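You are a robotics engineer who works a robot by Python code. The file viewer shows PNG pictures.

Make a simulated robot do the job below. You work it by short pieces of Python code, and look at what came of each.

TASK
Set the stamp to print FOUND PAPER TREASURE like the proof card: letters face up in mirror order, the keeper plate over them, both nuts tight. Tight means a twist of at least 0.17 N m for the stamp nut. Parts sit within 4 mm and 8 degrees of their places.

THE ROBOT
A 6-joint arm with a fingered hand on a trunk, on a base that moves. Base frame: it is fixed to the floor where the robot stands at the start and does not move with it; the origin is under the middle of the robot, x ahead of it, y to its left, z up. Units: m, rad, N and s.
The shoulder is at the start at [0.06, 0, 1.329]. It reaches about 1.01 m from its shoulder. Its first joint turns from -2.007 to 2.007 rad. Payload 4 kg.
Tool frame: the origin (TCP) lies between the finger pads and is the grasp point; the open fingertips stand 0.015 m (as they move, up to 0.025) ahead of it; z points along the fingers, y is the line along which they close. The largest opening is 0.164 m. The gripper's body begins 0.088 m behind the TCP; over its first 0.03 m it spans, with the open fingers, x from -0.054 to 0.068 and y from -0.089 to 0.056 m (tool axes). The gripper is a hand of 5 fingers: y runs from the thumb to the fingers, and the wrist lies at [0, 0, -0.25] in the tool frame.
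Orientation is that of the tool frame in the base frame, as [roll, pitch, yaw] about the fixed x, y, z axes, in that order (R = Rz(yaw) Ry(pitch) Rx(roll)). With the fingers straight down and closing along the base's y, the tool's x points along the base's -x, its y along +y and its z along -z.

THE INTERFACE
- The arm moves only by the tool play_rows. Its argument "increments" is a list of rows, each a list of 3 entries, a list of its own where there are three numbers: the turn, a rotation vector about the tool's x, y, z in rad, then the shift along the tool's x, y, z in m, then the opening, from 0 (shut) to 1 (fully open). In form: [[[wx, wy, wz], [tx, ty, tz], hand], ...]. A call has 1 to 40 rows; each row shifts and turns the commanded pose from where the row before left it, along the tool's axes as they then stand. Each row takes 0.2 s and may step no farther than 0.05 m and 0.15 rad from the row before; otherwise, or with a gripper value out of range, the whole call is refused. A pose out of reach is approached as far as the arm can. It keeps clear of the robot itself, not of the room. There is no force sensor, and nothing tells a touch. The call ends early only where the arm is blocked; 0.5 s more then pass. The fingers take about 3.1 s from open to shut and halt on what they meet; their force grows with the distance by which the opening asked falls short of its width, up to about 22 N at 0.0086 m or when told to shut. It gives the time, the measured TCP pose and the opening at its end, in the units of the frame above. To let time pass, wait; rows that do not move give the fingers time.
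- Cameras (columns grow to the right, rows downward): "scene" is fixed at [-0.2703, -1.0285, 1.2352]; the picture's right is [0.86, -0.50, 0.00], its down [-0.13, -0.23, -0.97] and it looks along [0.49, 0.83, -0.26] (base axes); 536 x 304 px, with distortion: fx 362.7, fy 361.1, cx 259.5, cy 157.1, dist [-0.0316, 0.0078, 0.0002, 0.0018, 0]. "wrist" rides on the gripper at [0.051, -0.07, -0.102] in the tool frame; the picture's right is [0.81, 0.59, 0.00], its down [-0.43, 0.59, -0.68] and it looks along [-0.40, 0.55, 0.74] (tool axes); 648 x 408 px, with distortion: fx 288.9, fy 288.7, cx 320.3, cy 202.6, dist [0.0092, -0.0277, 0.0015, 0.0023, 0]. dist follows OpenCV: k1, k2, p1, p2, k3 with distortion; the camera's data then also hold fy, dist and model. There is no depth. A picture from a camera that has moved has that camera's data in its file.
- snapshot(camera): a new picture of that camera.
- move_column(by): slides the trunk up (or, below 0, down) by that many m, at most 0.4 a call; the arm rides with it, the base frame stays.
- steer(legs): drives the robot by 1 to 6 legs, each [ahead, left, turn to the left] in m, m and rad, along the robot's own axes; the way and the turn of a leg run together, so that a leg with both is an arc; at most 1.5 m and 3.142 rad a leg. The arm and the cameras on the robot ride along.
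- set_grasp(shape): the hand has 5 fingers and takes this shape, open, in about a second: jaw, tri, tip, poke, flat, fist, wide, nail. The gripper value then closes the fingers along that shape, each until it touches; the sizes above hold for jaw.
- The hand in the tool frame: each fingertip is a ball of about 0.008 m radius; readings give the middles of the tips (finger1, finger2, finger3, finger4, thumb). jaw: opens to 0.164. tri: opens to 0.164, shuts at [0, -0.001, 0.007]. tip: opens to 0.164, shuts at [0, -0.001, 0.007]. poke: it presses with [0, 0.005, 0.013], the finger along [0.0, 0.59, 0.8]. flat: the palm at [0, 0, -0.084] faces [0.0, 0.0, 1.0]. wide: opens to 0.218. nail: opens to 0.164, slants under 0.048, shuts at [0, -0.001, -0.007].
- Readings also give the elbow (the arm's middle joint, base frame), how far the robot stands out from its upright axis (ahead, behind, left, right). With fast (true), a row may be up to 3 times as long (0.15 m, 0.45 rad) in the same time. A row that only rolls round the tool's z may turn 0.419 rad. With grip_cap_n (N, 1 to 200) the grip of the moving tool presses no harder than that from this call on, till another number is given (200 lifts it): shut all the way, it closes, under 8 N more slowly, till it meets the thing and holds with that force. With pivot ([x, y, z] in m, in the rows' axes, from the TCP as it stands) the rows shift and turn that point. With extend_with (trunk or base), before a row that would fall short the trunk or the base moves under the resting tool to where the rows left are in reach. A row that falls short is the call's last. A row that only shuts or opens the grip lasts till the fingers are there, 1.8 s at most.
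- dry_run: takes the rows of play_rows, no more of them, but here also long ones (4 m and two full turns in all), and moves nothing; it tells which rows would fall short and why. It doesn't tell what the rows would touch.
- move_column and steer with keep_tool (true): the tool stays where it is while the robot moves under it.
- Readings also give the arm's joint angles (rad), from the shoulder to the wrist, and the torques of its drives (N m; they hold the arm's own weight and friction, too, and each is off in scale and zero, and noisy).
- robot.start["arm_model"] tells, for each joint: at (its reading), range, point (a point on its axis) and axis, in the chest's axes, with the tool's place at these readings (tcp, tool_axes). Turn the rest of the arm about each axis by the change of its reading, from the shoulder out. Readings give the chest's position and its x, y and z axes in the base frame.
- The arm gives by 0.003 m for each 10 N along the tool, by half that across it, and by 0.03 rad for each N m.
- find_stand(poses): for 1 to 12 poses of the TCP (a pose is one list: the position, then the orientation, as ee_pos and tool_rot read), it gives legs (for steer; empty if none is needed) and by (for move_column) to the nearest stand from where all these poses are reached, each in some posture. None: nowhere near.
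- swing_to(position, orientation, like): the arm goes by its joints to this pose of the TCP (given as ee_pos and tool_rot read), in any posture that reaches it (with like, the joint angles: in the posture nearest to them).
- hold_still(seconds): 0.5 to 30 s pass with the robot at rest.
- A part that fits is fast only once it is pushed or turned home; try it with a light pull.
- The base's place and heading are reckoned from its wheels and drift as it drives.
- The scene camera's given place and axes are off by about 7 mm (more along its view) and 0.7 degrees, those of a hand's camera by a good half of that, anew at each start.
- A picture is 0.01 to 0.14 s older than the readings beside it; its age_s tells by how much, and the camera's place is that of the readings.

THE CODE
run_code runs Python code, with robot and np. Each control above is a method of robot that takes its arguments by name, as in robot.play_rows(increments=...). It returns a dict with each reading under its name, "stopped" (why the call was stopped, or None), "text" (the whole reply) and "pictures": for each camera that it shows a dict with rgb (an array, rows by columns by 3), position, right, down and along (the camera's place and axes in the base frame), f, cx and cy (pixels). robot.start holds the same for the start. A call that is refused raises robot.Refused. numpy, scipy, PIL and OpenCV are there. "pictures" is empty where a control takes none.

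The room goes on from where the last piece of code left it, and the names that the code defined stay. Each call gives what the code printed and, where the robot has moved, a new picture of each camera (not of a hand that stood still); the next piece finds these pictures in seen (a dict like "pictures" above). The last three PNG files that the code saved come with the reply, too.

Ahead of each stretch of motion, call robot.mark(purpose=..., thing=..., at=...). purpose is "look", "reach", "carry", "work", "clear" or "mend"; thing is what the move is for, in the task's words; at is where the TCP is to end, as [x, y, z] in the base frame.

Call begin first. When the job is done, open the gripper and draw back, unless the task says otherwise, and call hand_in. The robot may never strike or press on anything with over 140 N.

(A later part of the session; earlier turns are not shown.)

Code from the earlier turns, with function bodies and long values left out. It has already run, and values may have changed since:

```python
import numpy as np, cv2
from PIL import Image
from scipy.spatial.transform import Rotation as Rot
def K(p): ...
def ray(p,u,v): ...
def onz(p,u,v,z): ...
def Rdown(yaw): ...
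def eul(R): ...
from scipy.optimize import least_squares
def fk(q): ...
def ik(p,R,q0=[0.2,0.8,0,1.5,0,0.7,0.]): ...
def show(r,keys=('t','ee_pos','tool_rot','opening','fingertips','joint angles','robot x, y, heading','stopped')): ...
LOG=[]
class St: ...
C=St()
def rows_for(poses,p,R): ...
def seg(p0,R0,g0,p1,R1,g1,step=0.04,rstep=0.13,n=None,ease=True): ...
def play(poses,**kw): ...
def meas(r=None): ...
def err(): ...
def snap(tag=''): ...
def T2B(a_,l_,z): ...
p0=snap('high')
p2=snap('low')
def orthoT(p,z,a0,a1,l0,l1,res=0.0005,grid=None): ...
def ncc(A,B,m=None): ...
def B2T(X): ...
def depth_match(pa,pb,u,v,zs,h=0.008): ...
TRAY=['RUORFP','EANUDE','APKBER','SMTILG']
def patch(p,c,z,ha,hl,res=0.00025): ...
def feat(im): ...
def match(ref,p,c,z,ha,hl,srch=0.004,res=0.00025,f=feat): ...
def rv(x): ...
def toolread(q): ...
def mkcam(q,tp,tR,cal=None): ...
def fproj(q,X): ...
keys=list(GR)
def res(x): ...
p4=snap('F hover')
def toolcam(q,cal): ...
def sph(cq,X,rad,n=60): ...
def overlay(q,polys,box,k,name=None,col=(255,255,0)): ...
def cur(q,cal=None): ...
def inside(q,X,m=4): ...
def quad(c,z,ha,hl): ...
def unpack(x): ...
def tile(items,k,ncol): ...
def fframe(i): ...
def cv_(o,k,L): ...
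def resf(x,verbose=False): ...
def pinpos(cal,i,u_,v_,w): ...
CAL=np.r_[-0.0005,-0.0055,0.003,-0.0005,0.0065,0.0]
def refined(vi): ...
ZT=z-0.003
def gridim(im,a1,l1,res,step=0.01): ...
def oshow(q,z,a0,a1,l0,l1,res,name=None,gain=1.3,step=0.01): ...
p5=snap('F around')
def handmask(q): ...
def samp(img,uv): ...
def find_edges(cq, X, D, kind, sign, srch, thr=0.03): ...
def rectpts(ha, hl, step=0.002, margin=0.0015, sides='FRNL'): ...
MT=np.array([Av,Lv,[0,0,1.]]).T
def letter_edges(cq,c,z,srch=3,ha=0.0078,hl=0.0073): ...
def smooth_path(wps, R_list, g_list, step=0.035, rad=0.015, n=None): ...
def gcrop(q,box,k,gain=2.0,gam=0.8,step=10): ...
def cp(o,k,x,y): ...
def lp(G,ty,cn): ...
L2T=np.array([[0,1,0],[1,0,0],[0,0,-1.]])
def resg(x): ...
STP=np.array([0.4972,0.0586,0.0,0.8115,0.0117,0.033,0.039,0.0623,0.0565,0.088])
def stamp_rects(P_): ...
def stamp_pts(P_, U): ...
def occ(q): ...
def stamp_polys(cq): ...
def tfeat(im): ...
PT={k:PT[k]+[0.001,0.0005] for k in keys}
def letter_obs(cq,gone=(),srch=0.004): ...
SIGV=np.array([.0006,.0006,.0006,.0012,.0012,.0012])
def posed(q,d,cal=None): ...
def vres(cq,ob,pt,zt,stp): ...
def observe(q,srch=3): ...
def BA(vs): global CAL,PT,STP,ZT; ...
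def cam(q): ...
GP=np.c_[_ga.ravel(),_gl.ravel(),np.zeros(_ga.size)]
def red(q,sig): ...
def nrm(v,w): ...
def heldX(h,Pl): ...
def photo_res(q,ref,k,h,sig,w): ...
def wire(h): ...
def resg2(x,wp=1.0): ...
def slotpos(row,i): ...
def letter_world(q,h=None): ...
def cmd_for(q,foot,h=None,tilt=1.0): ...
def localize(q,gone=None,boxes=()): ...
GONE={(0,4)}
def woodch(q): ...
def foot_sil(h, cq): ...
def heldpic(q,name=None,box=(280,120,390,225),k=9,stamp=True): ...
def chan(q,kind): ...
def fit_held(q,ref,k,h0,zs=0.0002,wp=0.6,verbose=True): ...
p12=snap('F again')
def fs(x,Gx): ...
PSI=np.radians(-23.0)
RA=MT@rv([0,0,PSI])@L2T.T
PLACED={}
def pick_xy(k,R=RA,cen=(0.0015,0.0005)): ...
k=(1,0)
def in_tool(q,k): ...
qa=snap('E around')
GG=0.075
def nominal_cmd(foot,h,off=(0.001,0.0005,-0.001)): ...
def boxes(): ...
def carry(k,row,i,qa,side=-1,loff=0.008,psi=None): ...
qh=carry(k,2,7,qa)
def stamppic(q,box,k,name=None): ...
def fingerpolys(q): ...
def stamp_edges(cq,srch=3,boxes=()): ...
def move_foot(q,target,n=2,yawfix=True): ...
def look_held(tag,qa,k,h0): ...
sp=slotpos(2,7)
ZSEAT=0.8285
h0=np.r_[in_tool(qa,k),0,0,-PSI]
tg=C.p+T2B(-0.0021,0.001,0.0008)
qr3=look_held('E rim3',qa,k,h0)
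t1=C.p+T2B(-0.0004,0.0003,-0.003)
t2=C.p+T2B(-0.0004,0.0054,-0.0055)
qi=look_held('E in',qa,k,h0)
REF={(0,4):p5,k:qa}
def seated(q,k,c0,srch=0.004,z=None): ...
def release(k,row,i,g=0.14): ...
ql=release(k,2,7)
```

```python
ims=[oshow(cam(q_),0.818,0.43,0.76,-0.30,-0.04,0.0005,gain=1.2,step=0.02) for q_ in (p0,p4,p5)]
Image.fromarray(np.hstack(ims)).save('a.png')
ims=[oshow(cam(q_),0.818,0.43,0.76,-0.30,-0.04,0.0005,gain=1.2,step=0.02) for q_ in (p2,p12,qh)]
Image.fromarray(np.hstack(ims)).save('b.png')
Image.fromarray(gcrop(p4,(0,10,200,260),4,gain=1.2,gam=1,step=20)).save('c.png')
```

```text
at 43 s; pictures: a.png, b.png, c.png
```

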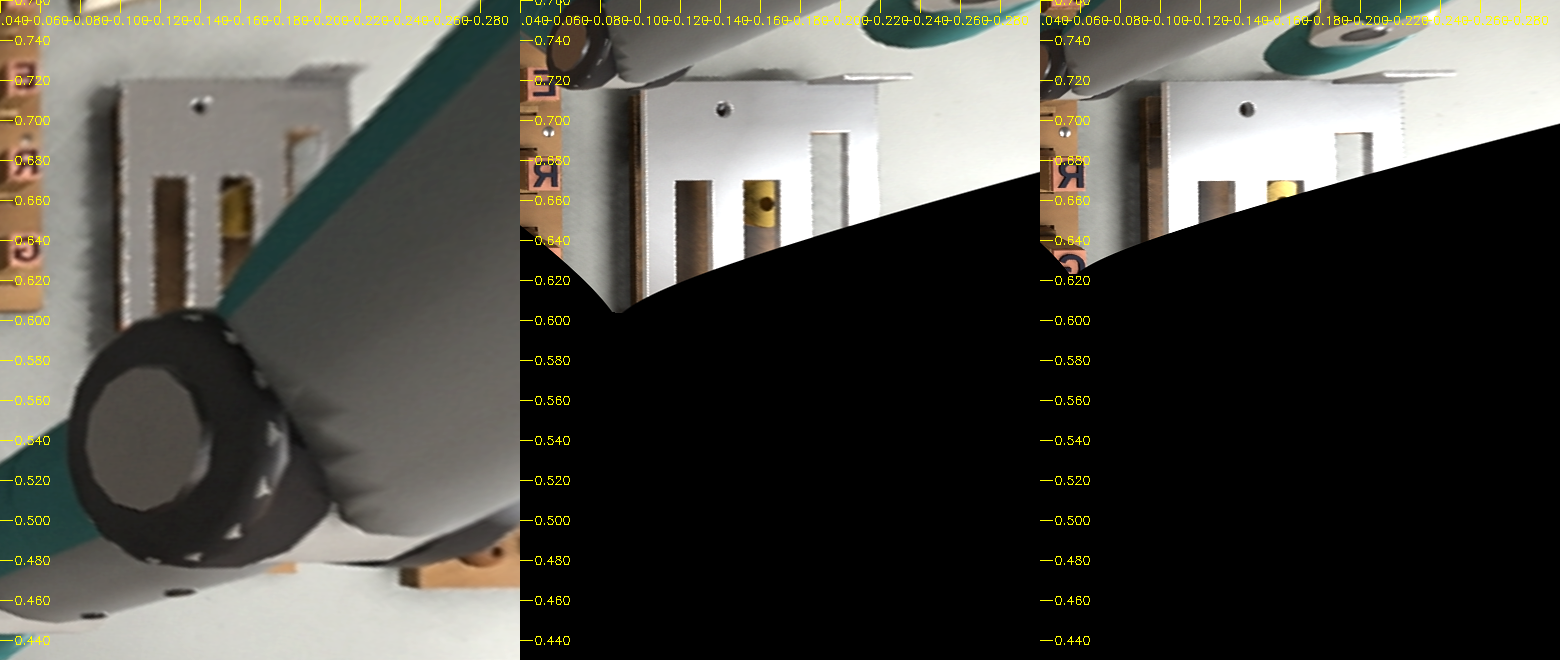

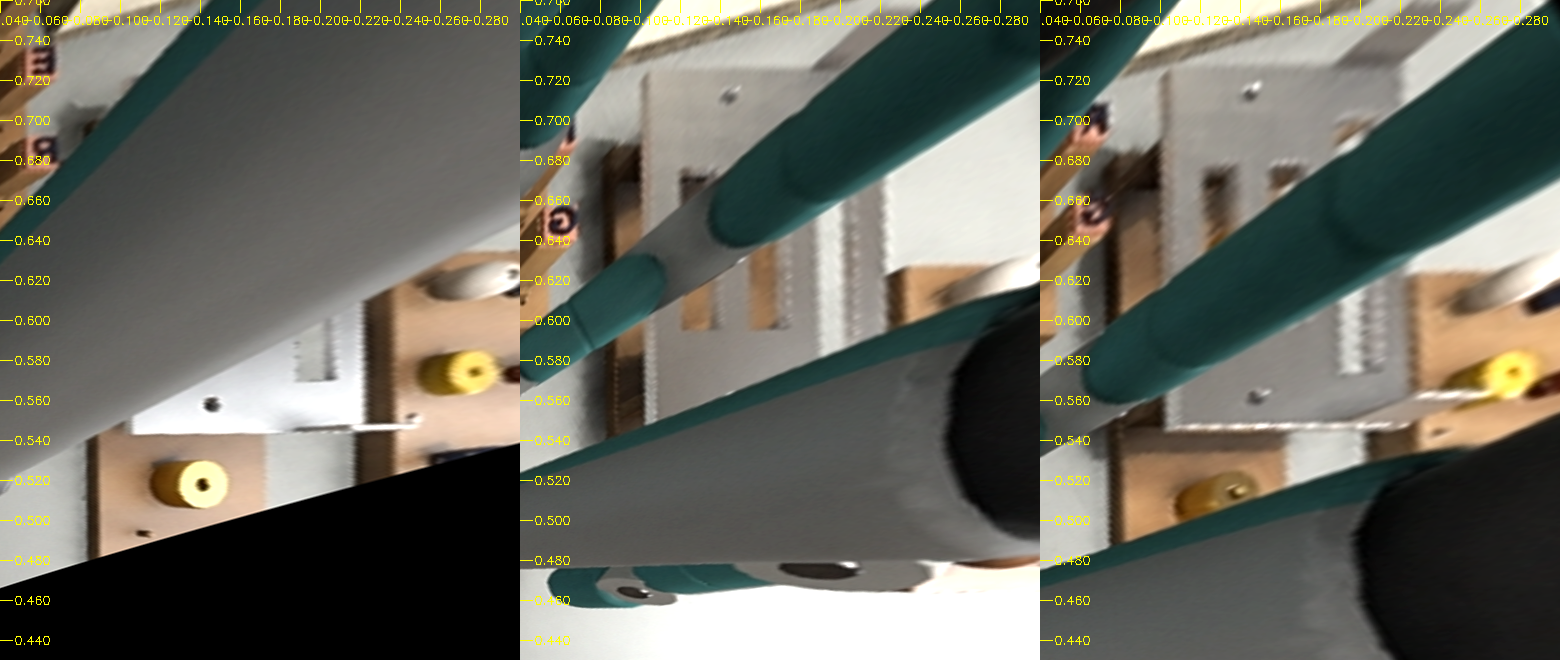

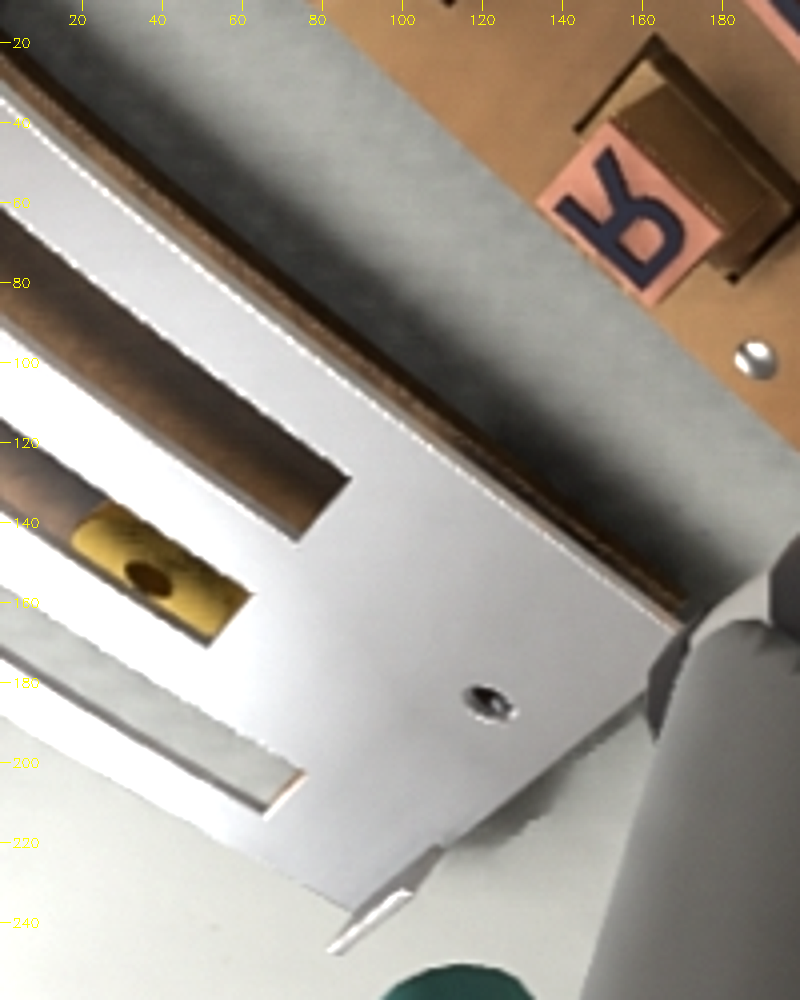

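```python
PICKOFF=np.array([0.0013,0.0008,0.0])
def goto_letter(k,R=None,cen=(0.0017,0.0007),g=0.16):
    R=RA if R is None else R
    tg=pick_xy(k,R,cen)+[0,0,ZT+0.0045]+MT@PICKOFF
    robot.mark(purpose='clear',thing='letters',at=[float(x) for x in C.p+[0,0,0.012]])
    zc=0.864;st=C.p+[0,0,0.012];g0=C.g
    robot.mark(purpose='reach',thing='letter '+TRAY[k[0]][k[1]],at=[float(x) for x in tg])
    hv=tg+[0,0,0.014]
    path=[(C.p+[0,0,0.004],C.R,g0),(st,C.R,g0)]+smooth_path([st,np.r_[st[:2],zc],np.r_[tg[:2],zc],hv],(C.R,R),(g0,g+0.005),rad=0.008)
    path+=[(tg+[0,0,0.008],R,g+0.005),(tg+[0,0,0.003],R,g+0.005),(tg,R,g+0.005)]
    r=play(path)
    q=snap(TRAY[k[0]][k[1]]+' around');localize(q);REF[k]=q
    print('t',r['t'],'in tool',(in_tool(q,k)*1000).round(1),'seen' if k in q['ob']['L'] else 'NOT seen','opening',r['opening'])
    return q
k=(0,0);qa=goto_letter(k)
Image.fromarray(gcrop(qa,(250,100,420,260),5,gain=1.6)).save('b.png')
```

```text
loc R around L 8 S 0 rms 5.83 d [-0.9  0.6 -0.5 -1.4  0.2  4.5] vs cmd [-2.  -0.1 -0.8]
t 46.8 in tool [1.3 1.7 3.7] seen opening 0.0249
at 47 s; pictures: scene, wrist, b.png
```

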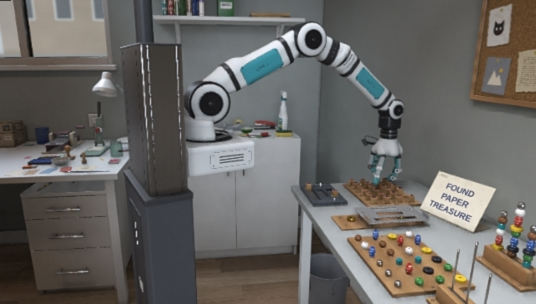

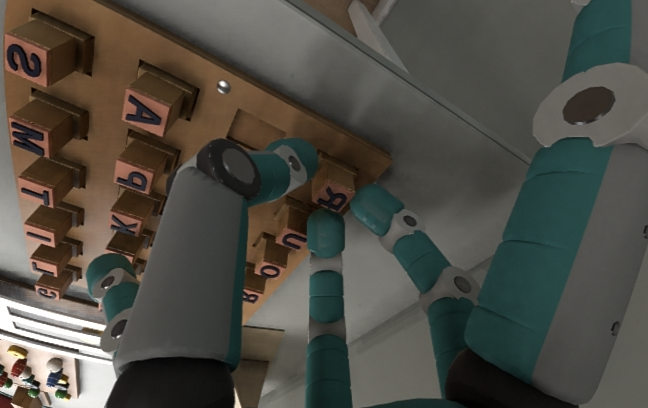

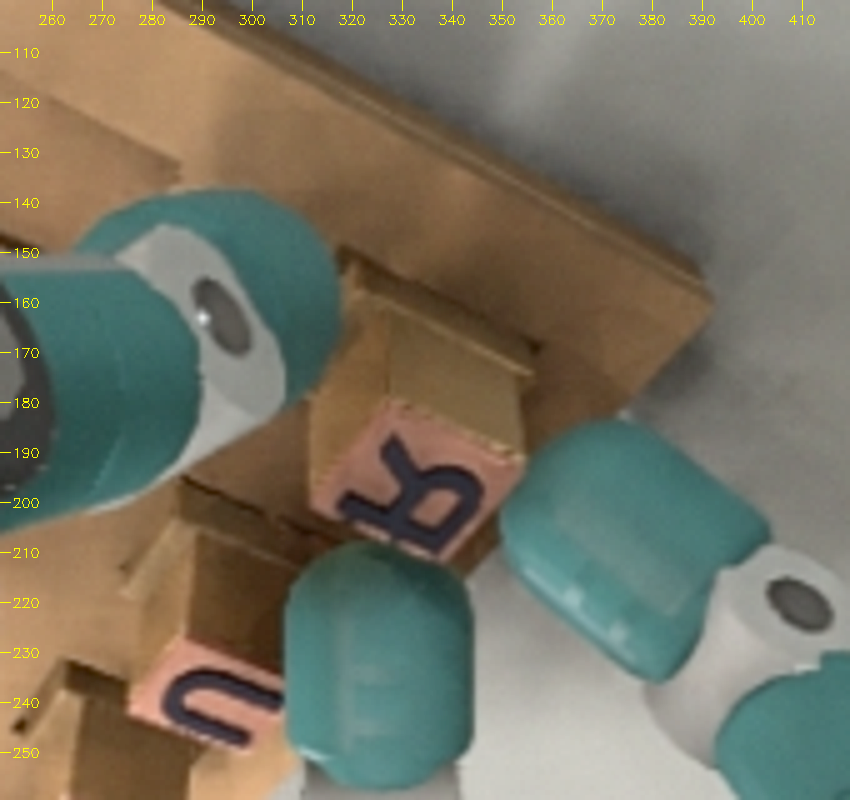

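```python
def resid(q):
    cq=cam(q)
    for kk,uv in q['ob']['L'].items(): print(kk,((B2T(onz(cq,*uv,ZT))[:2]-PT[kk])*1000).round(1),end='; ')
    print()
resid(qa);print(qa['rd'],C.last['joint torques'])
ims=[oshow(cam(q_),ZT,0.735,0.775,0.115,0.16,0.00008,gain=1.9,step=0.005) for q_ in (p2,qa)]
Image.fromarray(np.hstack(ims)).save('a.png');print(PT[0,0])
```

```text
(0, 0) [0.8 0.5]; (0, 1) [-1.  -1.2]; (0, 2) [-0.4  0.9]; (2, 0) [ 0. -0.]; (2, 1) [ 0. -0.]; (2, 2) [0.  0.2]; (3, 1) [ 0.  -0.4]; (3, 2) [-0.2  2.1]; 
{'ee_pos': [0.7507, -0.152, 0.8346], 'tool_rot': [-3.14, 0.002, 0.788], 'opening': 0.0249, 'fingertips': [[0.1132, -0.0373, -0.0114], [0.0114, 0.0174, 0.0063], [-0.0123, 0.017, 0.0071], [-0.1124, -0.037, -0.0114], [-0.0001, -0.0207, 0.0068]], 'joint angles': [0.162, 0.941, 0.0, 1.299, -0.002, 0.904, 0.621]} [-0.32, -25.32, 1.81, -8.64, 0.07, -0.1, 0.19]
[0.7557 0.1362]
at 47 s; pictures: a.png
```

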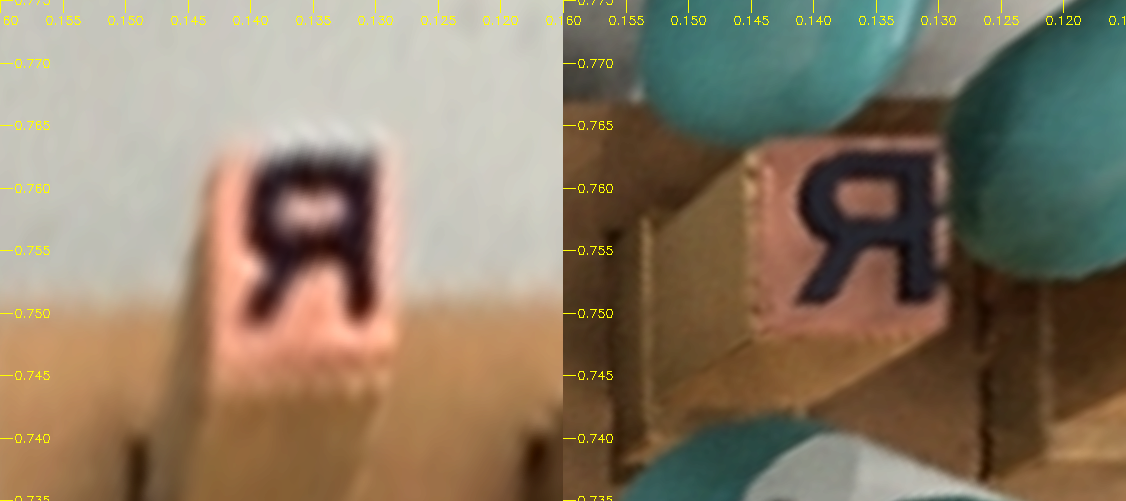

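```python
_letter_obs=letter_obs
def letter_obs(cq,gone=(),srch=0.004):
    o=_letter_obs(cq,gone,srch);out={}
    for k_,uv in o.items():
        d=T2B(*PT[k_],ZT)-cq['position']
        if -d[2]/np.linalg.norm(d)>0.58: out[k_]=uv
    return out
def localize(q,gone=None,boxes=(),verbose=True):
    q['gone']=set(GONE if gone is None else gone);q['boxes']=boxes;q['d']=np.zeros(6)
    def f(d):
        cq=posed(q,d);rr=vres(cq,q['ob'],PT,ZT,STP);nL=2*len(q['ob']['L']);rr[:nL]/=3.0
        return np.r_[d/SIGV,np.sign(rr)*np.sqrt(np.log1p((rr/1.5)**2))*1.5]
    for srch in (4,2):
        observe(q,srch);so=least_squares(f,q['d'],x_scale=1e-3);q['d']=so.x
    cq=cam(q);rr=so.fun[6:]
    q['e']=B2T(cq['tp']-q['cmd'][0])
    if verbose: print('loc',q['tag'],'L',len(q['ob']['L']),'S',len(q['ob']['S'][0]),'rms',np.sqrt((rr**2).mean()).round(2) if len(rr) else None,'d',(q['d']*1000).round(1),'vs cmd',(q['e']*1000).round(1))
    return cq
def fix_center(q,k):
    if k in q['ob']['L']: PT[k]=B2T(onz(cam(q),*q['ob']['L'][k],ZT))[:2]
def carry(k,row,i,qa,side=-1,loff=0.008,psi=None,Rh=None):
    psi=PSI if psi is None else psi
    cq=cam(qa);Rl=cq['tR'].T@MT   # letter axes in tool
    h0=np.r_[in_tool(qa,k),Rot.from_matrix(L2T.T@Rl).as_rotvec()];sp=slotpos(row,i)
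    hn=np.r_[0.0017,0.0009,h0[2],Rot.from_matrix(L2T.T@C.R.T@MT).as_rotvec()] if side<0 else np.r_[h0[:3],Rot.from_matrix(L2T.T@C.R.T@MT).as_rotvec()]
    hv,Rh=nominal_cmd([sp[0],sp[1]+side*loff,STP[3]+0.0052],hn,off=(0.0016,0.0,-0.0012))
    nm='letter '+TRAY[k[0]][k[1]]
    GONE.add(k);st=C.p+[0,0,0.010];zc=ZT+0.0045+0.038
    robot.mark(purpose='carry',thing=nm,at=[float(x) for x in hv+T2B(0,-side*loff,-0.009)])
    r=play([(C.p,C.R,GG),(C.p+[0,0,0.003],C.R,GG),(st,C.R,GG)]+smooth_path([st,np.r_[st[:2],zc],np.r_[hv[:2],zc],hv+[0,0,0.004]],(C.R,Rh),(GG,GG),rad=0.008)+[(hv,Rh,GG)])
    print('carried',r['t'],r['opening'],r['fingertips'][0])
    q=look_held(nm+' hover',qa,k,h0);print('  slot',sp)
    return q,h0
localize(qa);resid(qa);fix_center(qa,k);print(in_tool(qa,k)*1000)
qh,h0=carry(k,2,6,qa);heldpic(qh,'a.png')
```

```text
loc R around L 5 S 0 rms 1.06 d [-0.9  0.3 -0.5  0.1  0.2  0.3] vs cmd [-1.9 -0.3 -0.8]
(0, 0) [1.  0.3]; (0, 1) [-1.1 -1.3]; (2, 0) [0.1 0.1]; (2, 1) [-0.   0.1]; (3, 1) [-0. -0.]; 
[2.0889 2.2609 3.7159]
carried 51.7 0.0152 [0.0899, -0.0296, 0.0046]
loc letter R hover L 0 S 62 rms 0.53 d [-0.3  0.9 -0.1  0.4 -0.5  1. ] vs cmd [-2.7 -1.6  2.1]
held [1.7 0.6 3.8] [-2.5 -0.  24.1] photo 0.2 edges 18 0.38 off [-0.   0.2] scale 1.011
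  foot [0.4624 0.0862 0.8171] ang [-2.6  0.6  1. ] torques [0.39, -12.94, 1.81, -5.25]
  slot [0.4641 0.0968]
at 52 s; pictures: scene, wrist, a.png
```

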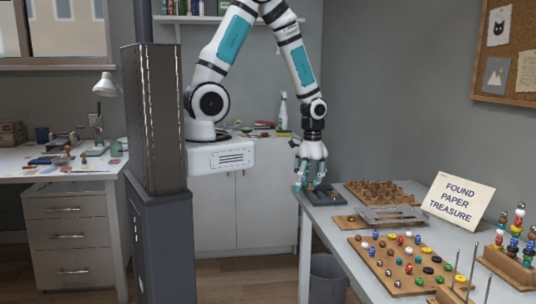

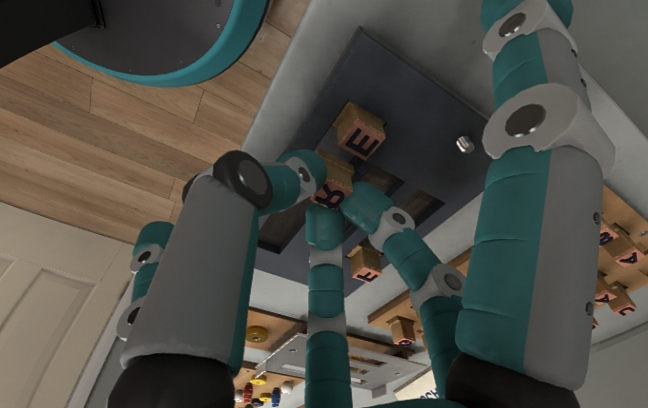

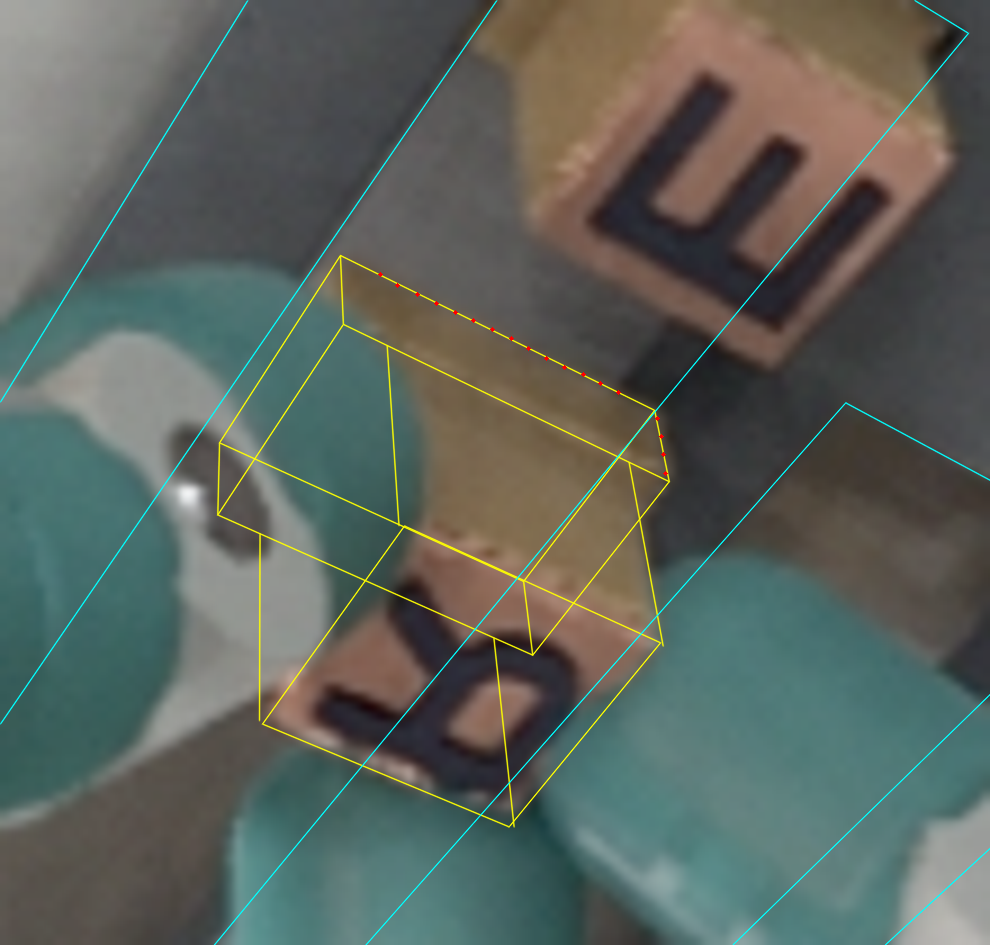

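```python
EA=[-0.0016]
def align(qh,qa,k,h0,row,i,side=-1,loff=0.008,tol=0.00055):
    sp=slotpos(row,i);q=qh
    for it in range(3):
        foot,ang=letter_world(q);relax=(EA[0]-q['e'][0])*0.6 if it==0 else 0.0
        tg,Rn=move_foot(q,[sp[0]-relax,sp[1]+side*loff if it==0 else foot[1],STP[3]+(0.0022 if it==0 else min(0.0018,max(0.0012,foot[2]-STP[3])))],yawfix=(it==0 and abs(ang[2])>1.5))
        play(seg(C.p,C.R,GG,tg,Rn,GG,n=2 if it==0 else 1))
        q=look_held('rim',qa,k,h0);foot,ang=letter_world(q)
        if q['hq']>0.45 or q['hn']<12: print('POOR FIT');return q,False
        if abs(foot[0]-sp[0])<0.0011: return q,True
    return q,False
def insert(qr,qa,k,h0,row,i,depth=0.0042):
    sp=slotpos(row,i);foot,ang=letter_world(qr);da=sp[0]-foot[0]
    t1=C.p+T2B(da,0,-(foot[2]-STP[3])*0.5);t2=C.p+T2B(da,0,STP[3]-depth-foot[2])
    play([(t1,C.R,GG)]+seg(t1,C.R,GG,t2,C.R,GG,n=2))
    q=look_held('in',qa,k,h0);f2,an2=letter_world(q)
    dz=q['e'][2]-qr['e'][2];dh=np.linalg.norm(q['h'][:2]-qr['h'][:2])
    ok=dz<0.0013 and dh<0.0013 and f2[2]<STP[3]-0.002
    print('  dz',round(dz*1000,1),'dh',round(dh*1000,1),'OK' if ok else 'CHECK');return q,ok
qr,ok=align(qh,qa,k,h0,2,6)
if ok: qi,ok=insert(qr,qa,k,h0,2,6);heldpic(qi,'b.png')
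heldpic(qr,'a.png')
```

```text
loc rim L 0 S 56 rms 0.55 d [ 0.4  0.7  0.5 -0.1 -0.5  0.8] vs cmd [-2.   0.1  2.9]
held [2.  0.7 3.8] [ 0.2  0.8 29. ] photo 0.31 edges 12 2.62 off [-0.2  0.1] scale 1.015
  foot [0.4643 0.0919 0.814 ] ang [0.2 0.8 5.9] torques [0.27, -13.26, 1.73, -4.83]
loc in L 0 S 52 rms 0.62 d [-0.5  0.8  1.3  0.4 -1.6  1.3] vs cmd [-0.8 -1.2  2.6]
held [1.3 1.3 3.8] [-2.7 -2.7 23. ] photo 0.24 edges 11 0.97 off [-0.   0.1] scale 1.017
  foot [0.4666 0.0882 0.8067] ang [-3.3 -1.8 -0.1] torques [0.23, -14.23, 1.71, -6.06]
  dz -0.3 dh 0.9 OK
at 54 s; pictures: scene, wrist, b.png, a.png
```

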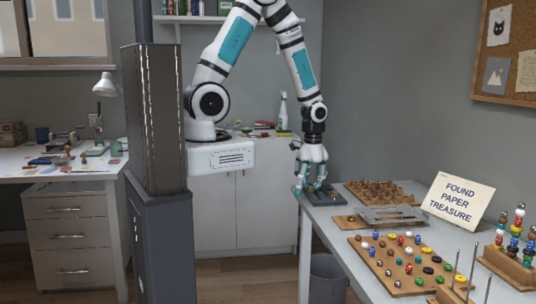

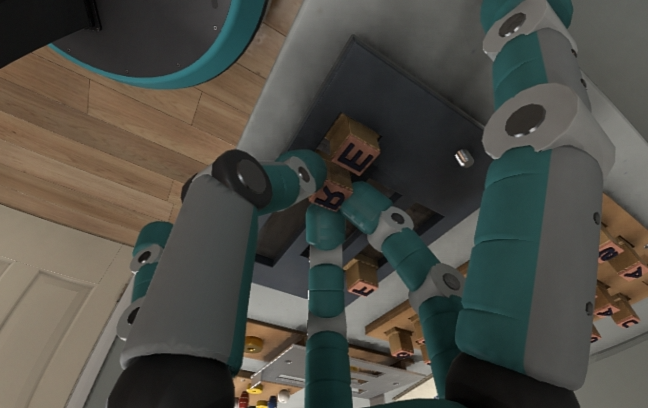

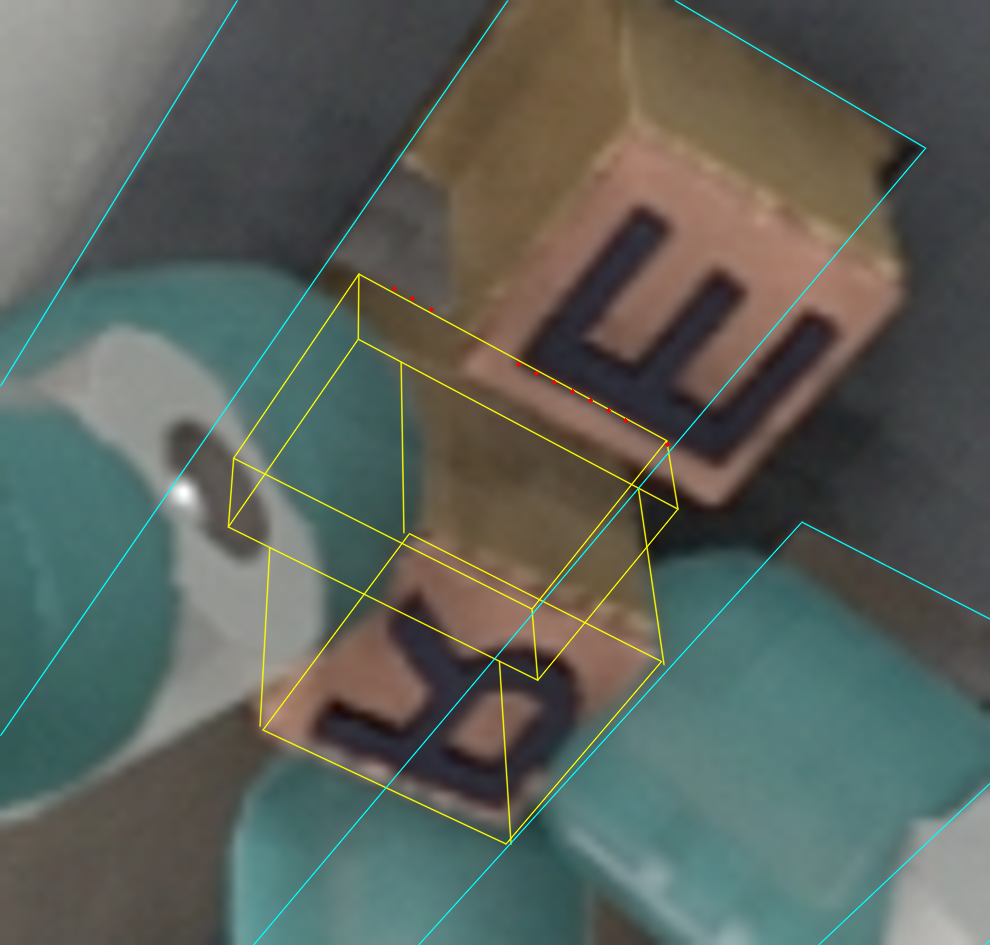

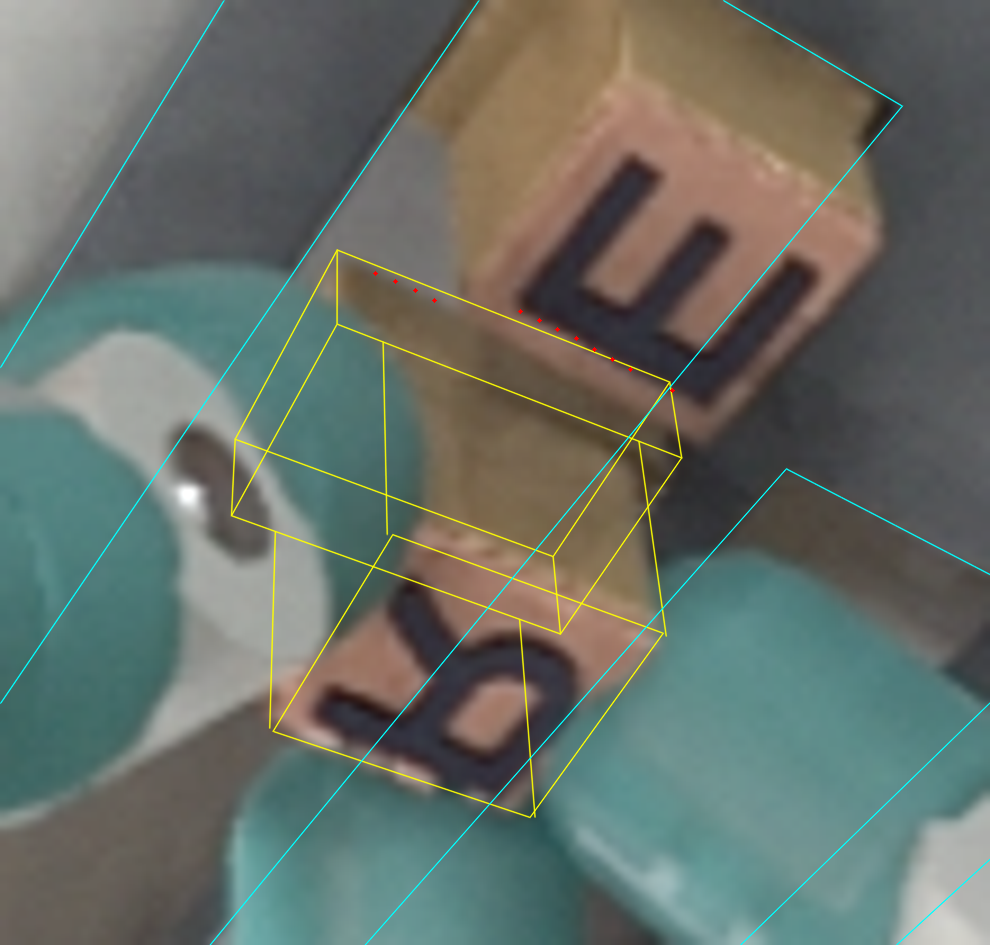

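```python
def track(q,qh):
    # shift of the held face against the hover picture, in px, and the pose updated by it
    cq=toolcam(q,CAL);h=qh['h'];uv=fproj(cq,heldX(h,GP));w=1-(np.maximum(samp(chan(q,'mask'),uv),samp(chan(qh,'mask'),uv))>0.1).astype(float);x=np.zeros(3)
    for sig in (2.0,0.8):
        T=nrm(samp(red(qh,sig),uv),w);I=red(q,sig);c0=uv.mean(0);d=uv-c0
        so=least_squares(lambda x:nrm(samp(I,uv+x[:2]+x[2]*np.c_[-d[:,1],d[:,0]]),w)-T,x,x_scale=[1,1,.05]);x=so.x
    o,dd=ray(cq,*(fproj(cq,h[:3])[0]+x[:2]));h2=h.copy();h2[:3]=o+dd*(h[2]-o[2])/dd[2];q['h']=h2;q['sh']=x;q['hq']=np.sqrt((so.fun**2).mean())
    return x
def look_track(tag,qh):
    q=snap(tag);localize(q,boxes=boxes());x=track(q,qh);f_,an=letter_world(q)
    print('  shift px',x[:2].round(1),'rot',np.degrees(x[2]).round(1),'q',q['hq'].round(2),'foot',f_,'torques',C.last['joint torques'][:4]);return q
for q_ in (qr,qi): print(track(q_,qh),letter_world(q_)[0])
BIAS={2:[0.0,0.0018,0.0018,0.0016,0.0014,0.0012,0.001,0.0005],1:[0,0.0014,0.0012,0.001,0.0005]}
def slide(qi,row,i,bias=None):
    sp=slotpos(row,i);foot,ang=letter_world(qi);bias=BIAS[row][i] if bias is None else bias
    dl=sp[1]+bias-foot[1];dl+=0.0003*np.sign(dl)
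    tg=C.p+T2B(float(np.clip((sp[0]-foot[0])*0.5,-.0006,.0006)),dl,0)
    if abs(dl)>0.0012: play(seg(C.p,C.R,GG,tg,C.R,GG,n=3 if abs(dl)>0.004 else 1))
slide(qi,2,6);ql=release(k,2,6)
Image.fromarray(gcrop(ql,(270,110,400,235),8)).save('b.png')
```

```text
[0.0002 0.0001 0.0004] [0.4642 0.0905 0.814 ]
[ 0.0039  1.2401 -0.0083] [0.4655 0.0885 0.8066]
loc released L 0 S 86 rms 0.55 d [ 0.   0.4  0.9 -0.9  0.8 -0.9] vs cmd [-1.6  0.4  1.8]
released 0.0218 offset mm [0.2 1.2] score 0.96
at 56 s; pictures: scene, wrist, b.png
```

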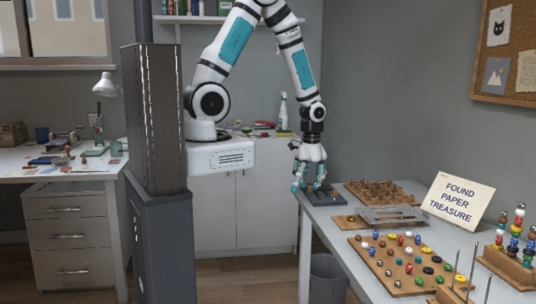

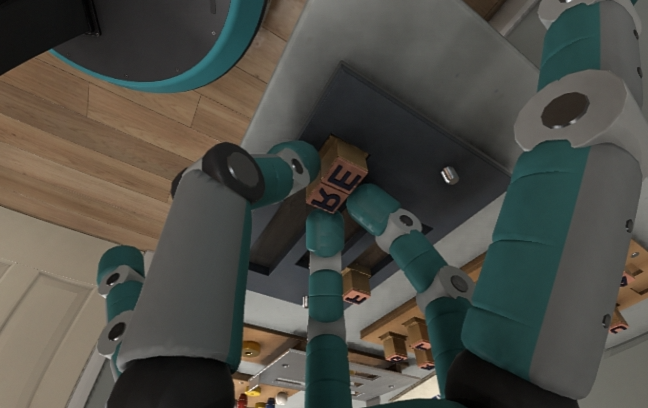

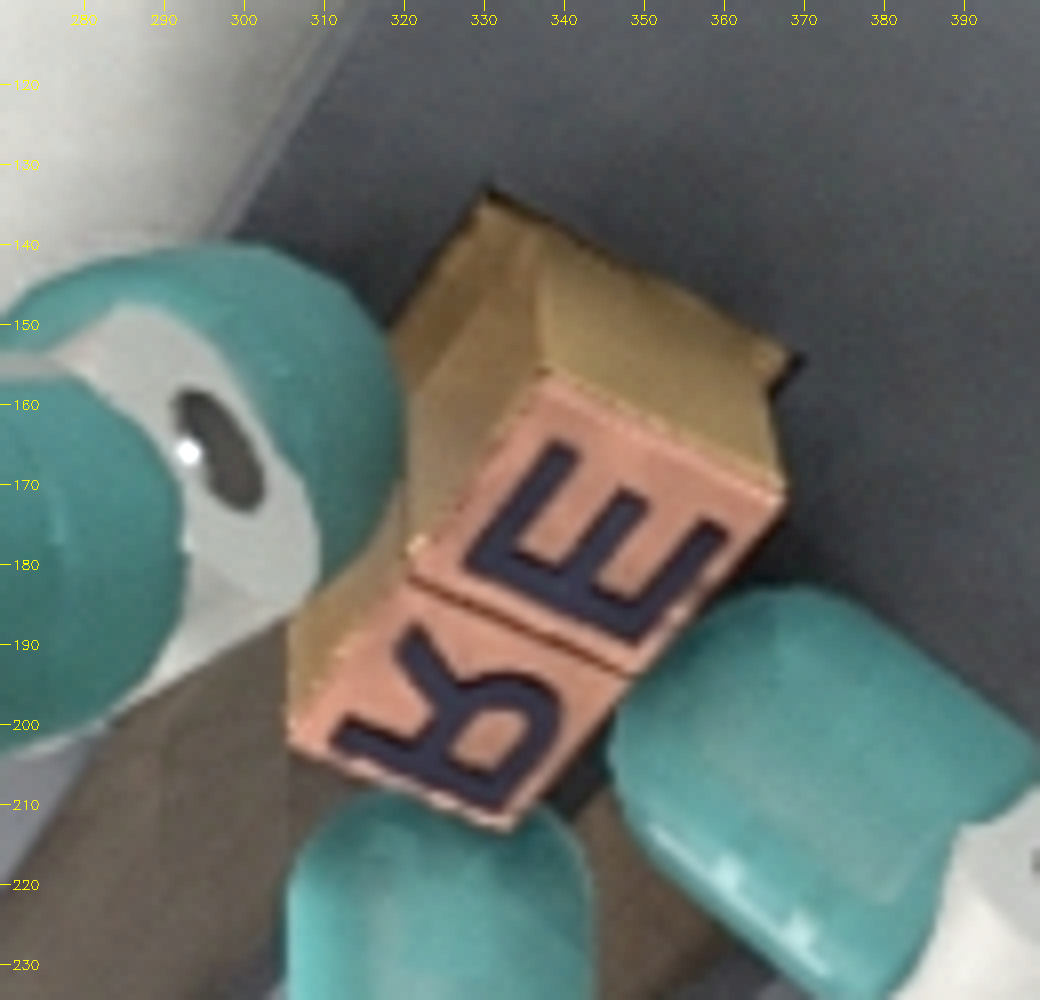

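```python
HIST=[]
def align(qh,row,i,side=-1,loff=0.007):
    sp=slotpos(row,i);q=qh
    for it in range(3):
        foot,ang=letter_world(q);relax=(EA[0]-q['e'][0])*0.6 if it==0 else 0.0
        tg,Rn=move_foot(q,[sp[0]-relax,sp[1]+side*loff if it==0 else foot[1],STP[3]+(0.0020 if it==0 else min(0.002,max(0.0014,foot[2]-STP[3])))],yawfix=(it==0 and abs(ang[2])>1.5))
        play(seg(C.p,C.R,GG,tg,Rn,GG,n=2 if it==0 else 1))
        q=look_track('rim',qh);foot,ang=letter_world(q)
        if q['hq']>0.45 or np.linalg.norm(q['sh'][:2])>2.0: print('LETTER MOVED');return q,False
        if abs(foot[0]-sp[0])<0.0012: return q,True
    return q,False
def insert(qr,qh,row,i,depth=0.004,dl=0.0):
    sp=slotpos(row,i);foot,ang=letter_world(qr);da=sp[0]-foot[0]-0.3*(EA[0]-qr['e'][0])
    t1=C.p+T2B(da,dl,-(foot[2]-STP[3])*0.5);t2=C.p+T2B(da,dl,STP[3]-depth-foot[2])
    play([(t1,C.R,GG)]+seg(t1,C.R,GG,t2,C.R,GG,n=2))
    q=look_track('in',qh);f2,an2=letter_world(q)
    dz=q['e'][2]-qr['e'][2];ok=dz<0.0011 and np.linalg.norm(q['sh'][:2])<2.2 and abs(q['sh'][2])<0.05 and f2[2]<STP[3]-0.0025
    print('  dz',round(dz*1000,1),'OK' if ok else 'CHECK');return q,ok
def do_letter(k,row,i,qa=None):
    global LAST
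    LAST=L={}
    if qa is None: qa=goto_letter(k)
    L['qa']=qa;fix_center(qa,k);it=in_tool(qa,k);print('  in tool',(it*1000).round(1))
    if k not in qa['ob']['L'] or np.linalg.norm(it[:2]-[0.0017,0.0008])>0.0022 or abs(it[2]-0.0039)>0.0012: print('CHECK PICK');return False
    qh,h0=carry(k,row,i,qa);L['qh']=qh;L['h0']=h0
    if qh['hq']>0.4 or qh['hn']<12 or np.abs(np.degrees(qh['h'][3:5]-h0[3:5])).max()>5.5 or len(qh['ob']['S'][0])<30: print('CHECK HOVER');return False
    qr,ok=align(qh,row,i);L['qr']=qr
    if not ok: return False
    qi,ok=insert(qr,qh,row,i);L['qi']=qi
    if not ok: return False
    slide(qi,row,i);L['ql']=release(k,row,i);HIST.append(L);return True
def strip(L,name='a.png'):
    ims=[]
    for key in('qa','qh','qr','qi','ql'):
        if key in L: ims.append(heldpic(L[key],box=(285,120,385,225),k=4) if 'h' in L[key] else gcrop(L[key],(285,120,385,225),4,gain=1.6))
    Image.fromarray(np.hstack(ims)).save(name)
BIAS={2:[0.0,0.0018,0.0016,0.0014,0.0012,0.0008,0.001,0.0005],1:[0,0.001,0.0008,0.0005,0.0002]}
print(do_letter((0,1),2,5));strip(LAST)
```

```text
loc U around L 5 S 0 rms 1.47 d [ 0.1  0.4 -0.2  0.1  0.2  0.6] vs cmd [-0.5 -0.2  0.3]
t 60.5 in tool [0.9 0.2 4.7] seen opening 0.0265
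  in tool [-0.1  0.   4.8]
carried 64.9 0.0169 [0.0997, -0.0313, -0.0003]
loc letter U hover L 0 S 75 rms 0.64 d [-0.8  0.6  0.7  0.6 -1.6  1.9] vs cmd [-1.2  0.6  1.9]
held [1.  1.7 4.8] [-1.9  0.8 25.7] photo 0.19 edges 18 0.33 off [0.  0.1] scale 1.021
  foot [0.4645 0.0721 0.817 ] ang [-1.8  1.2  2.6] torques [-0.18, -12.85, 1.78, -5.04]
  slot [0.4641 0.0813]
loc rim L 0 S 78 rms 0.56 d [-0.5  0.3  0.4  1.  -1.7  1.5] vs cmd [-1.4 -0.6  2.1]
  shift px [-0.  -0.1] rot -0.5 q 0.12 foot [0.464  0.0731 0.8133] torques [-0.26, -13.32, 1.68, -4.57]
loc in L 0 S 73 rms 0.53 d [-0.1 -0.4  0.3  0.9 -1.4  1.7] vs cmd [-1.4  0.   2.7]
  shift px [-0.  -0.1] rot -0.6 q 0.1 foot [0.4641 0.0738 0.8077] torques [0.29, -13.72, 1.73, -4.7]
  dz 0.6 OK
loc released L 0 S 80 rms 0.64 d [-0.6  0.3  0.9  0.6 -1.8  1.7] vs cmd [-1.7 -1.1  2.5]
released 0.0229 offset mm [-0.3  0.6] score 0.97
True
at 70 s; pictures: scene, wrist, a.png
```

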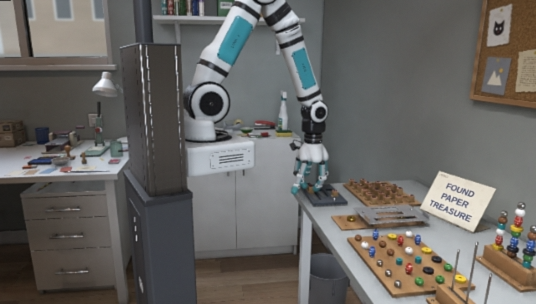

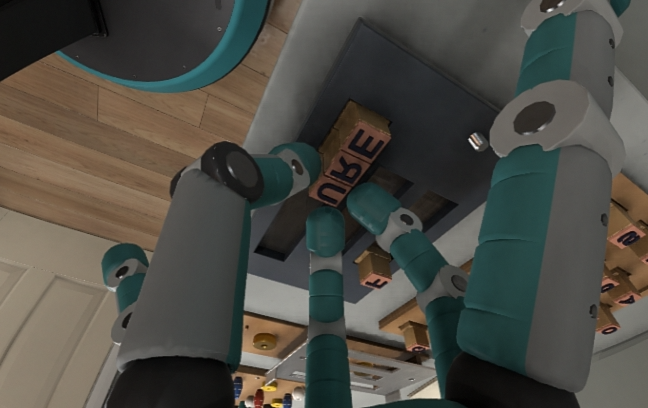

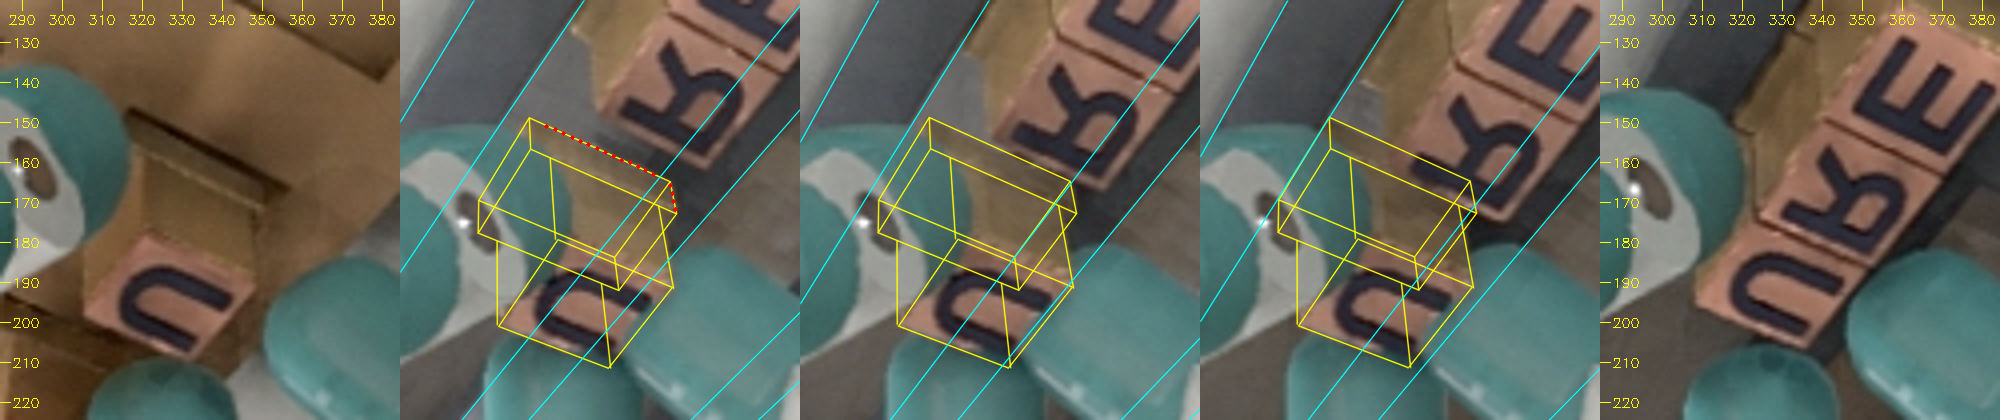

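```python
_goto=goto_letter
def goto_letter(k,R=None,cen=(0.0015,0.0009),g=0.15): return _goto(k,R,cen,g)
ok=do_letter((3,0),2,4);strip(LAST,'a.png')
if ok: ok=do_letter((2,0),2,3);strip(LAST,'b.png')
print(ok)
```

```text
loc S around L 2 S 141 rms 0.98 d [ 1.3  0.1 -0.3  1.7 -2.3 -2.7] vs cmd [ 0.9 -0.   1.1]
t 72.7 in tool [-0.1 -0.8  5.6] seen opening 0.0248
  in tool [1.5 0.1 5.6]
CHECK PICK
False
at 73 s; pictures: scene, wrist, a.png
```

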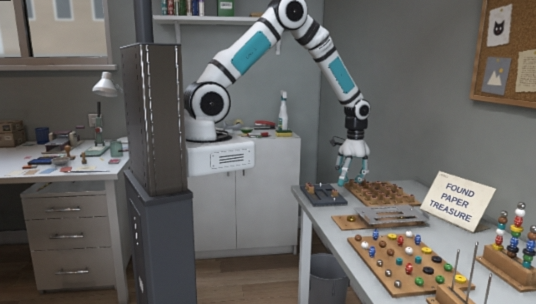

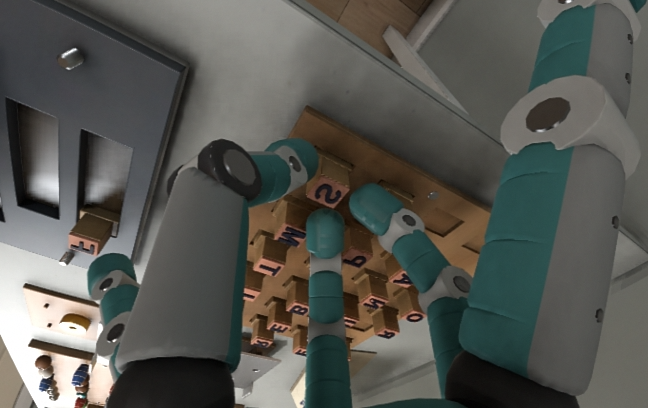

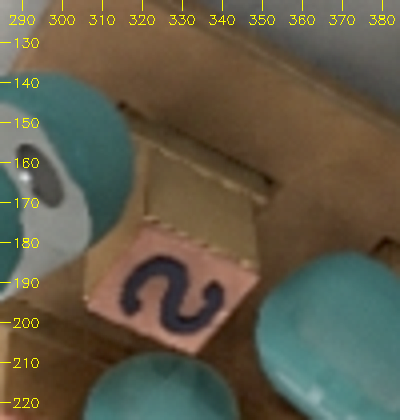

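```python
from scipy.sparse import lil_matrix
CAL0=CAL.copy();PT0=dict(PT);STP0=STP.copy();ZT0=ZT
def BA2(vs,sdt=0.0015):
    nv=len(vs);P0=np.array([PT[k] for k in keys]);NP=65
    def un(x): return x[:6],x[6],x[7:17],dict(zip(keys,x[17:65].reshape(-1,2))),x[65:].reshape(nv,6)
    def vr(q,d,cal,pt,zt,stp):
        rr=vres(posed(q,d,cal),q['ob'],pt,zt,stp);nL=2*len(q['ob']['L']);rr[:nL]/=(1.0 if q['cmd'][0][2]>0.885 else 2.5);rr[nL:]/=1.5
        return np.r_[d/SIGV,np.sign(rr)*np.sqrt(np.log1p((rr/1.5)**2))*1.5]
    def f(x):
        cal,zt,stp,pt,dv_=un(x);out=[(cal[:3]-CAL0[:3])/sdt,cal[3:]/0.007,(x[17:65]-P0.ravel())/0.01,(stp-STP)/0.01]
        return np.concatenate(out+[vr(q,d,cal,pt,zt,stp) for q,d in zip(vs,dv_)])
    x0=np.r_[CAL,ZT,STP,P0.ravel(),np.array([q['d'] for q in vs]).ravel()]
    ns=[6+2*len(q['ob']['L'])+len(q['ob']['S'][0]) for q in vs];S=lil_matrix((64+sum(ns),len(x0)),dtype=int);S[:,:NP]=1;o=64
    for i_,n_ in enumerate(ns): S[o:o+n_,NP+6*i_:NP+6*i_+6]=1;o+=n_
    from scipy.optimize._numdiff import approx_derivative
    jac=lambda x: approx_derivative(f,x,method='2-point',abs_step=1e-7,sparsity=S).toarray()
    so=least_squares(f,x0,jac=jac,x_scale=1e-3,max_nfev=15);return so,un(so.x)
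VS=[q for q in LOG if 'ob' in q and q['tag'] not in('low2',)]
VS=[q for q in VS if not(q['tag'] in('in','rim','F in','E rim2','E rim3','F rim'))]
for q in VS: q.pop('_occ',None);observe(q,2)
so,(cal,zt,stp,pt,dv_)=BA2(VS);sd=np.sqrt(np.diag(np.linalg.inv(so.jac.T@so.jac)))
print(len(VS),so.cost,len(so.fun));print('cal',cal*1000,sd[:6]*1000,'was',CAL*1000);print('zt',zt,ZT,'stp',stp*1000,(stp-STP)*1000)
for q,d in zip(VS,dv_): print(q['tag'],(d*1000).round(1),(B2T(posed(q,d,cal)['tp']-q['cmd'][0])*1000).round(1))
print({k_:((pt[k_]-PT[k_])*1000).round(1).tolist() for k_ in keys})
```

```text
24 364.7648892896465 2259
cal [-0.395  -5.7463  2.7328 -1.0059  4.0108 -0.4   ] [0.6614 0.6669 1.4094 0.6949 0.9136 0.9561] was [-0.5    -5.5     3.     -1.4848  3.1666 -2.9425]
zt 0.8294184990917116 0.8294131801537232 stp [497.1779  58.6884   0.9511 811.4798  11.6797  33.1863  38.9473  61.9801
  56.2745  88.2436] [-0.114   0.5569 -0.9536  0.4033 -0.0418  0.0395 -0.1672 -0.353  -0.3283
 -0.6595]
high [ 0.   0.4  0.4  0.1 -0.4  1. ] [-1.2  0.7 -0.8]
mid [ 0.  -0.   0.1 -0.3 -0.7  1.2] [-1.2  0.5  0.4]
low [ 0.7 -0.3  0.2 -0.5  0.  -0.6] [-0.5 -0.6 -0.2]
F hover [-0.2 -0.  -0.5 -0.1 -0.   0.1] [-1.4  0.1 -0.9]
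F around [-0.  -0.1  0.1  0.   0.  -0. ] [-1.1 -0.8  0.3]
F closed [-0.1  0.6 -0.2 -0.   0.   0. ] [-1.3 -0.9  1. ]
F over slot [-0.8 -0.4 -0.2  0.6 -0.5 -0.2] [-0.8 -1.8  0.7]
F low [-0.6 -0.5 -0.4  0.1  0.3 -0.9] [-1.8 -0.1  1.2]
F eased [ 0.7 -0.   0.6 -0.1 -0.1 -0.4] [-1.3 -1.1  1.8]
F again [ 0.3 -0.2 -0.7  0.1  0.3 -1.7] [-0.9 -0.4  1.7]
F released [-0.  -0.8 -0.3  0.2  0.9 -1.4] [-0.9 -0.9  1.1]
E hover [-0.1 -0.2 -0.2  0.1 -0.3 -0.1] [-0.7  0.1 -2.6]
E around [-0.2  0.2 -0.4  0.   0.   0.1] [-1.4 -0.8 -0.4]
E hover [ 0.6 -0.4  0.7 -0.2  0.2  0.8] [-1.9  0.4  0.8]
E rim [ 0.1  0.4  0.7 -0.3  0.5  0.8] [-0.7 -0.3  1.2]
E in [ 0.3  0.1  0.3 -0.6  0.4  0.1] [-1.7 -0.2  1.4]
released [ 0.3 -0.1  0.2 -0.6  0.4 -0.5] [-1.3 -0.5  1.4]
R around [-0.6  0.4 -0.3  0.1  0.3  0.4] [-1.7 -0.1 -0.6]
letter R hover [-0.2  0.8 -0.4  0.3 -0.1  1. ] [-2.6 -1.7  1.8]
released [ 0.  -0.2  0.4 -0.5  0.5 -0.2] [-1.3 -0.1  1.3]
U around [-0.1  0.2 -0.3  0.1  0.1  0.4] [-0.6 -0.5  0.1]
letter U hover [-0.5  0.4  0.3  0.3 -0.7  1.1] [-0.9  0.5  1.5]
released [-0.3  0.1  0.6  0.3 -0.8  0.9] [-1.5 -1.2  2.2]
S around [ 0.8 -0.4 -0.6  1.7 -0.6 -1.9] [ 0.6 -0.7  0.8]
{(0, 0): [-0.4, 0.1], (0, 1): [-0.1, -0.1], (0, 2): [0.1, 0.3], (0, 3): [0.1, 0.3], (0, 4): [-0.2, 0.2], (0, 5): [-0.2, 0.2], (1, 0): [0.2, 0.4], (1, 1): [0.2, 0.3], (1, 2): [0.0, 0.3], (1, 3): [-0.1, 0.3], (1, 4): [-0.2, 0.3], (1, 5): [-0.2, 0.4], (2, 0): [0.1, 0.4], (2, 1): [0.1, 0.4], (2, 2): [-0.1, 0.4], (2, 3): [-0.1, 0.4], (2, 4): [-0.3, 0.4], (2, 5): [-0.2, 0.4], (3, 0): [-1.5, -0.8], (3, 1): [-0.1, 0.4], (3, 2): [-0.2, 0.6], (3, 3): [-0.2, 0.4], (3, 4): [-0.3, 0.6], (3, 5): [-0.3, 0.6]}
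at 73 s; pictures: none, as the robot has not moved
```

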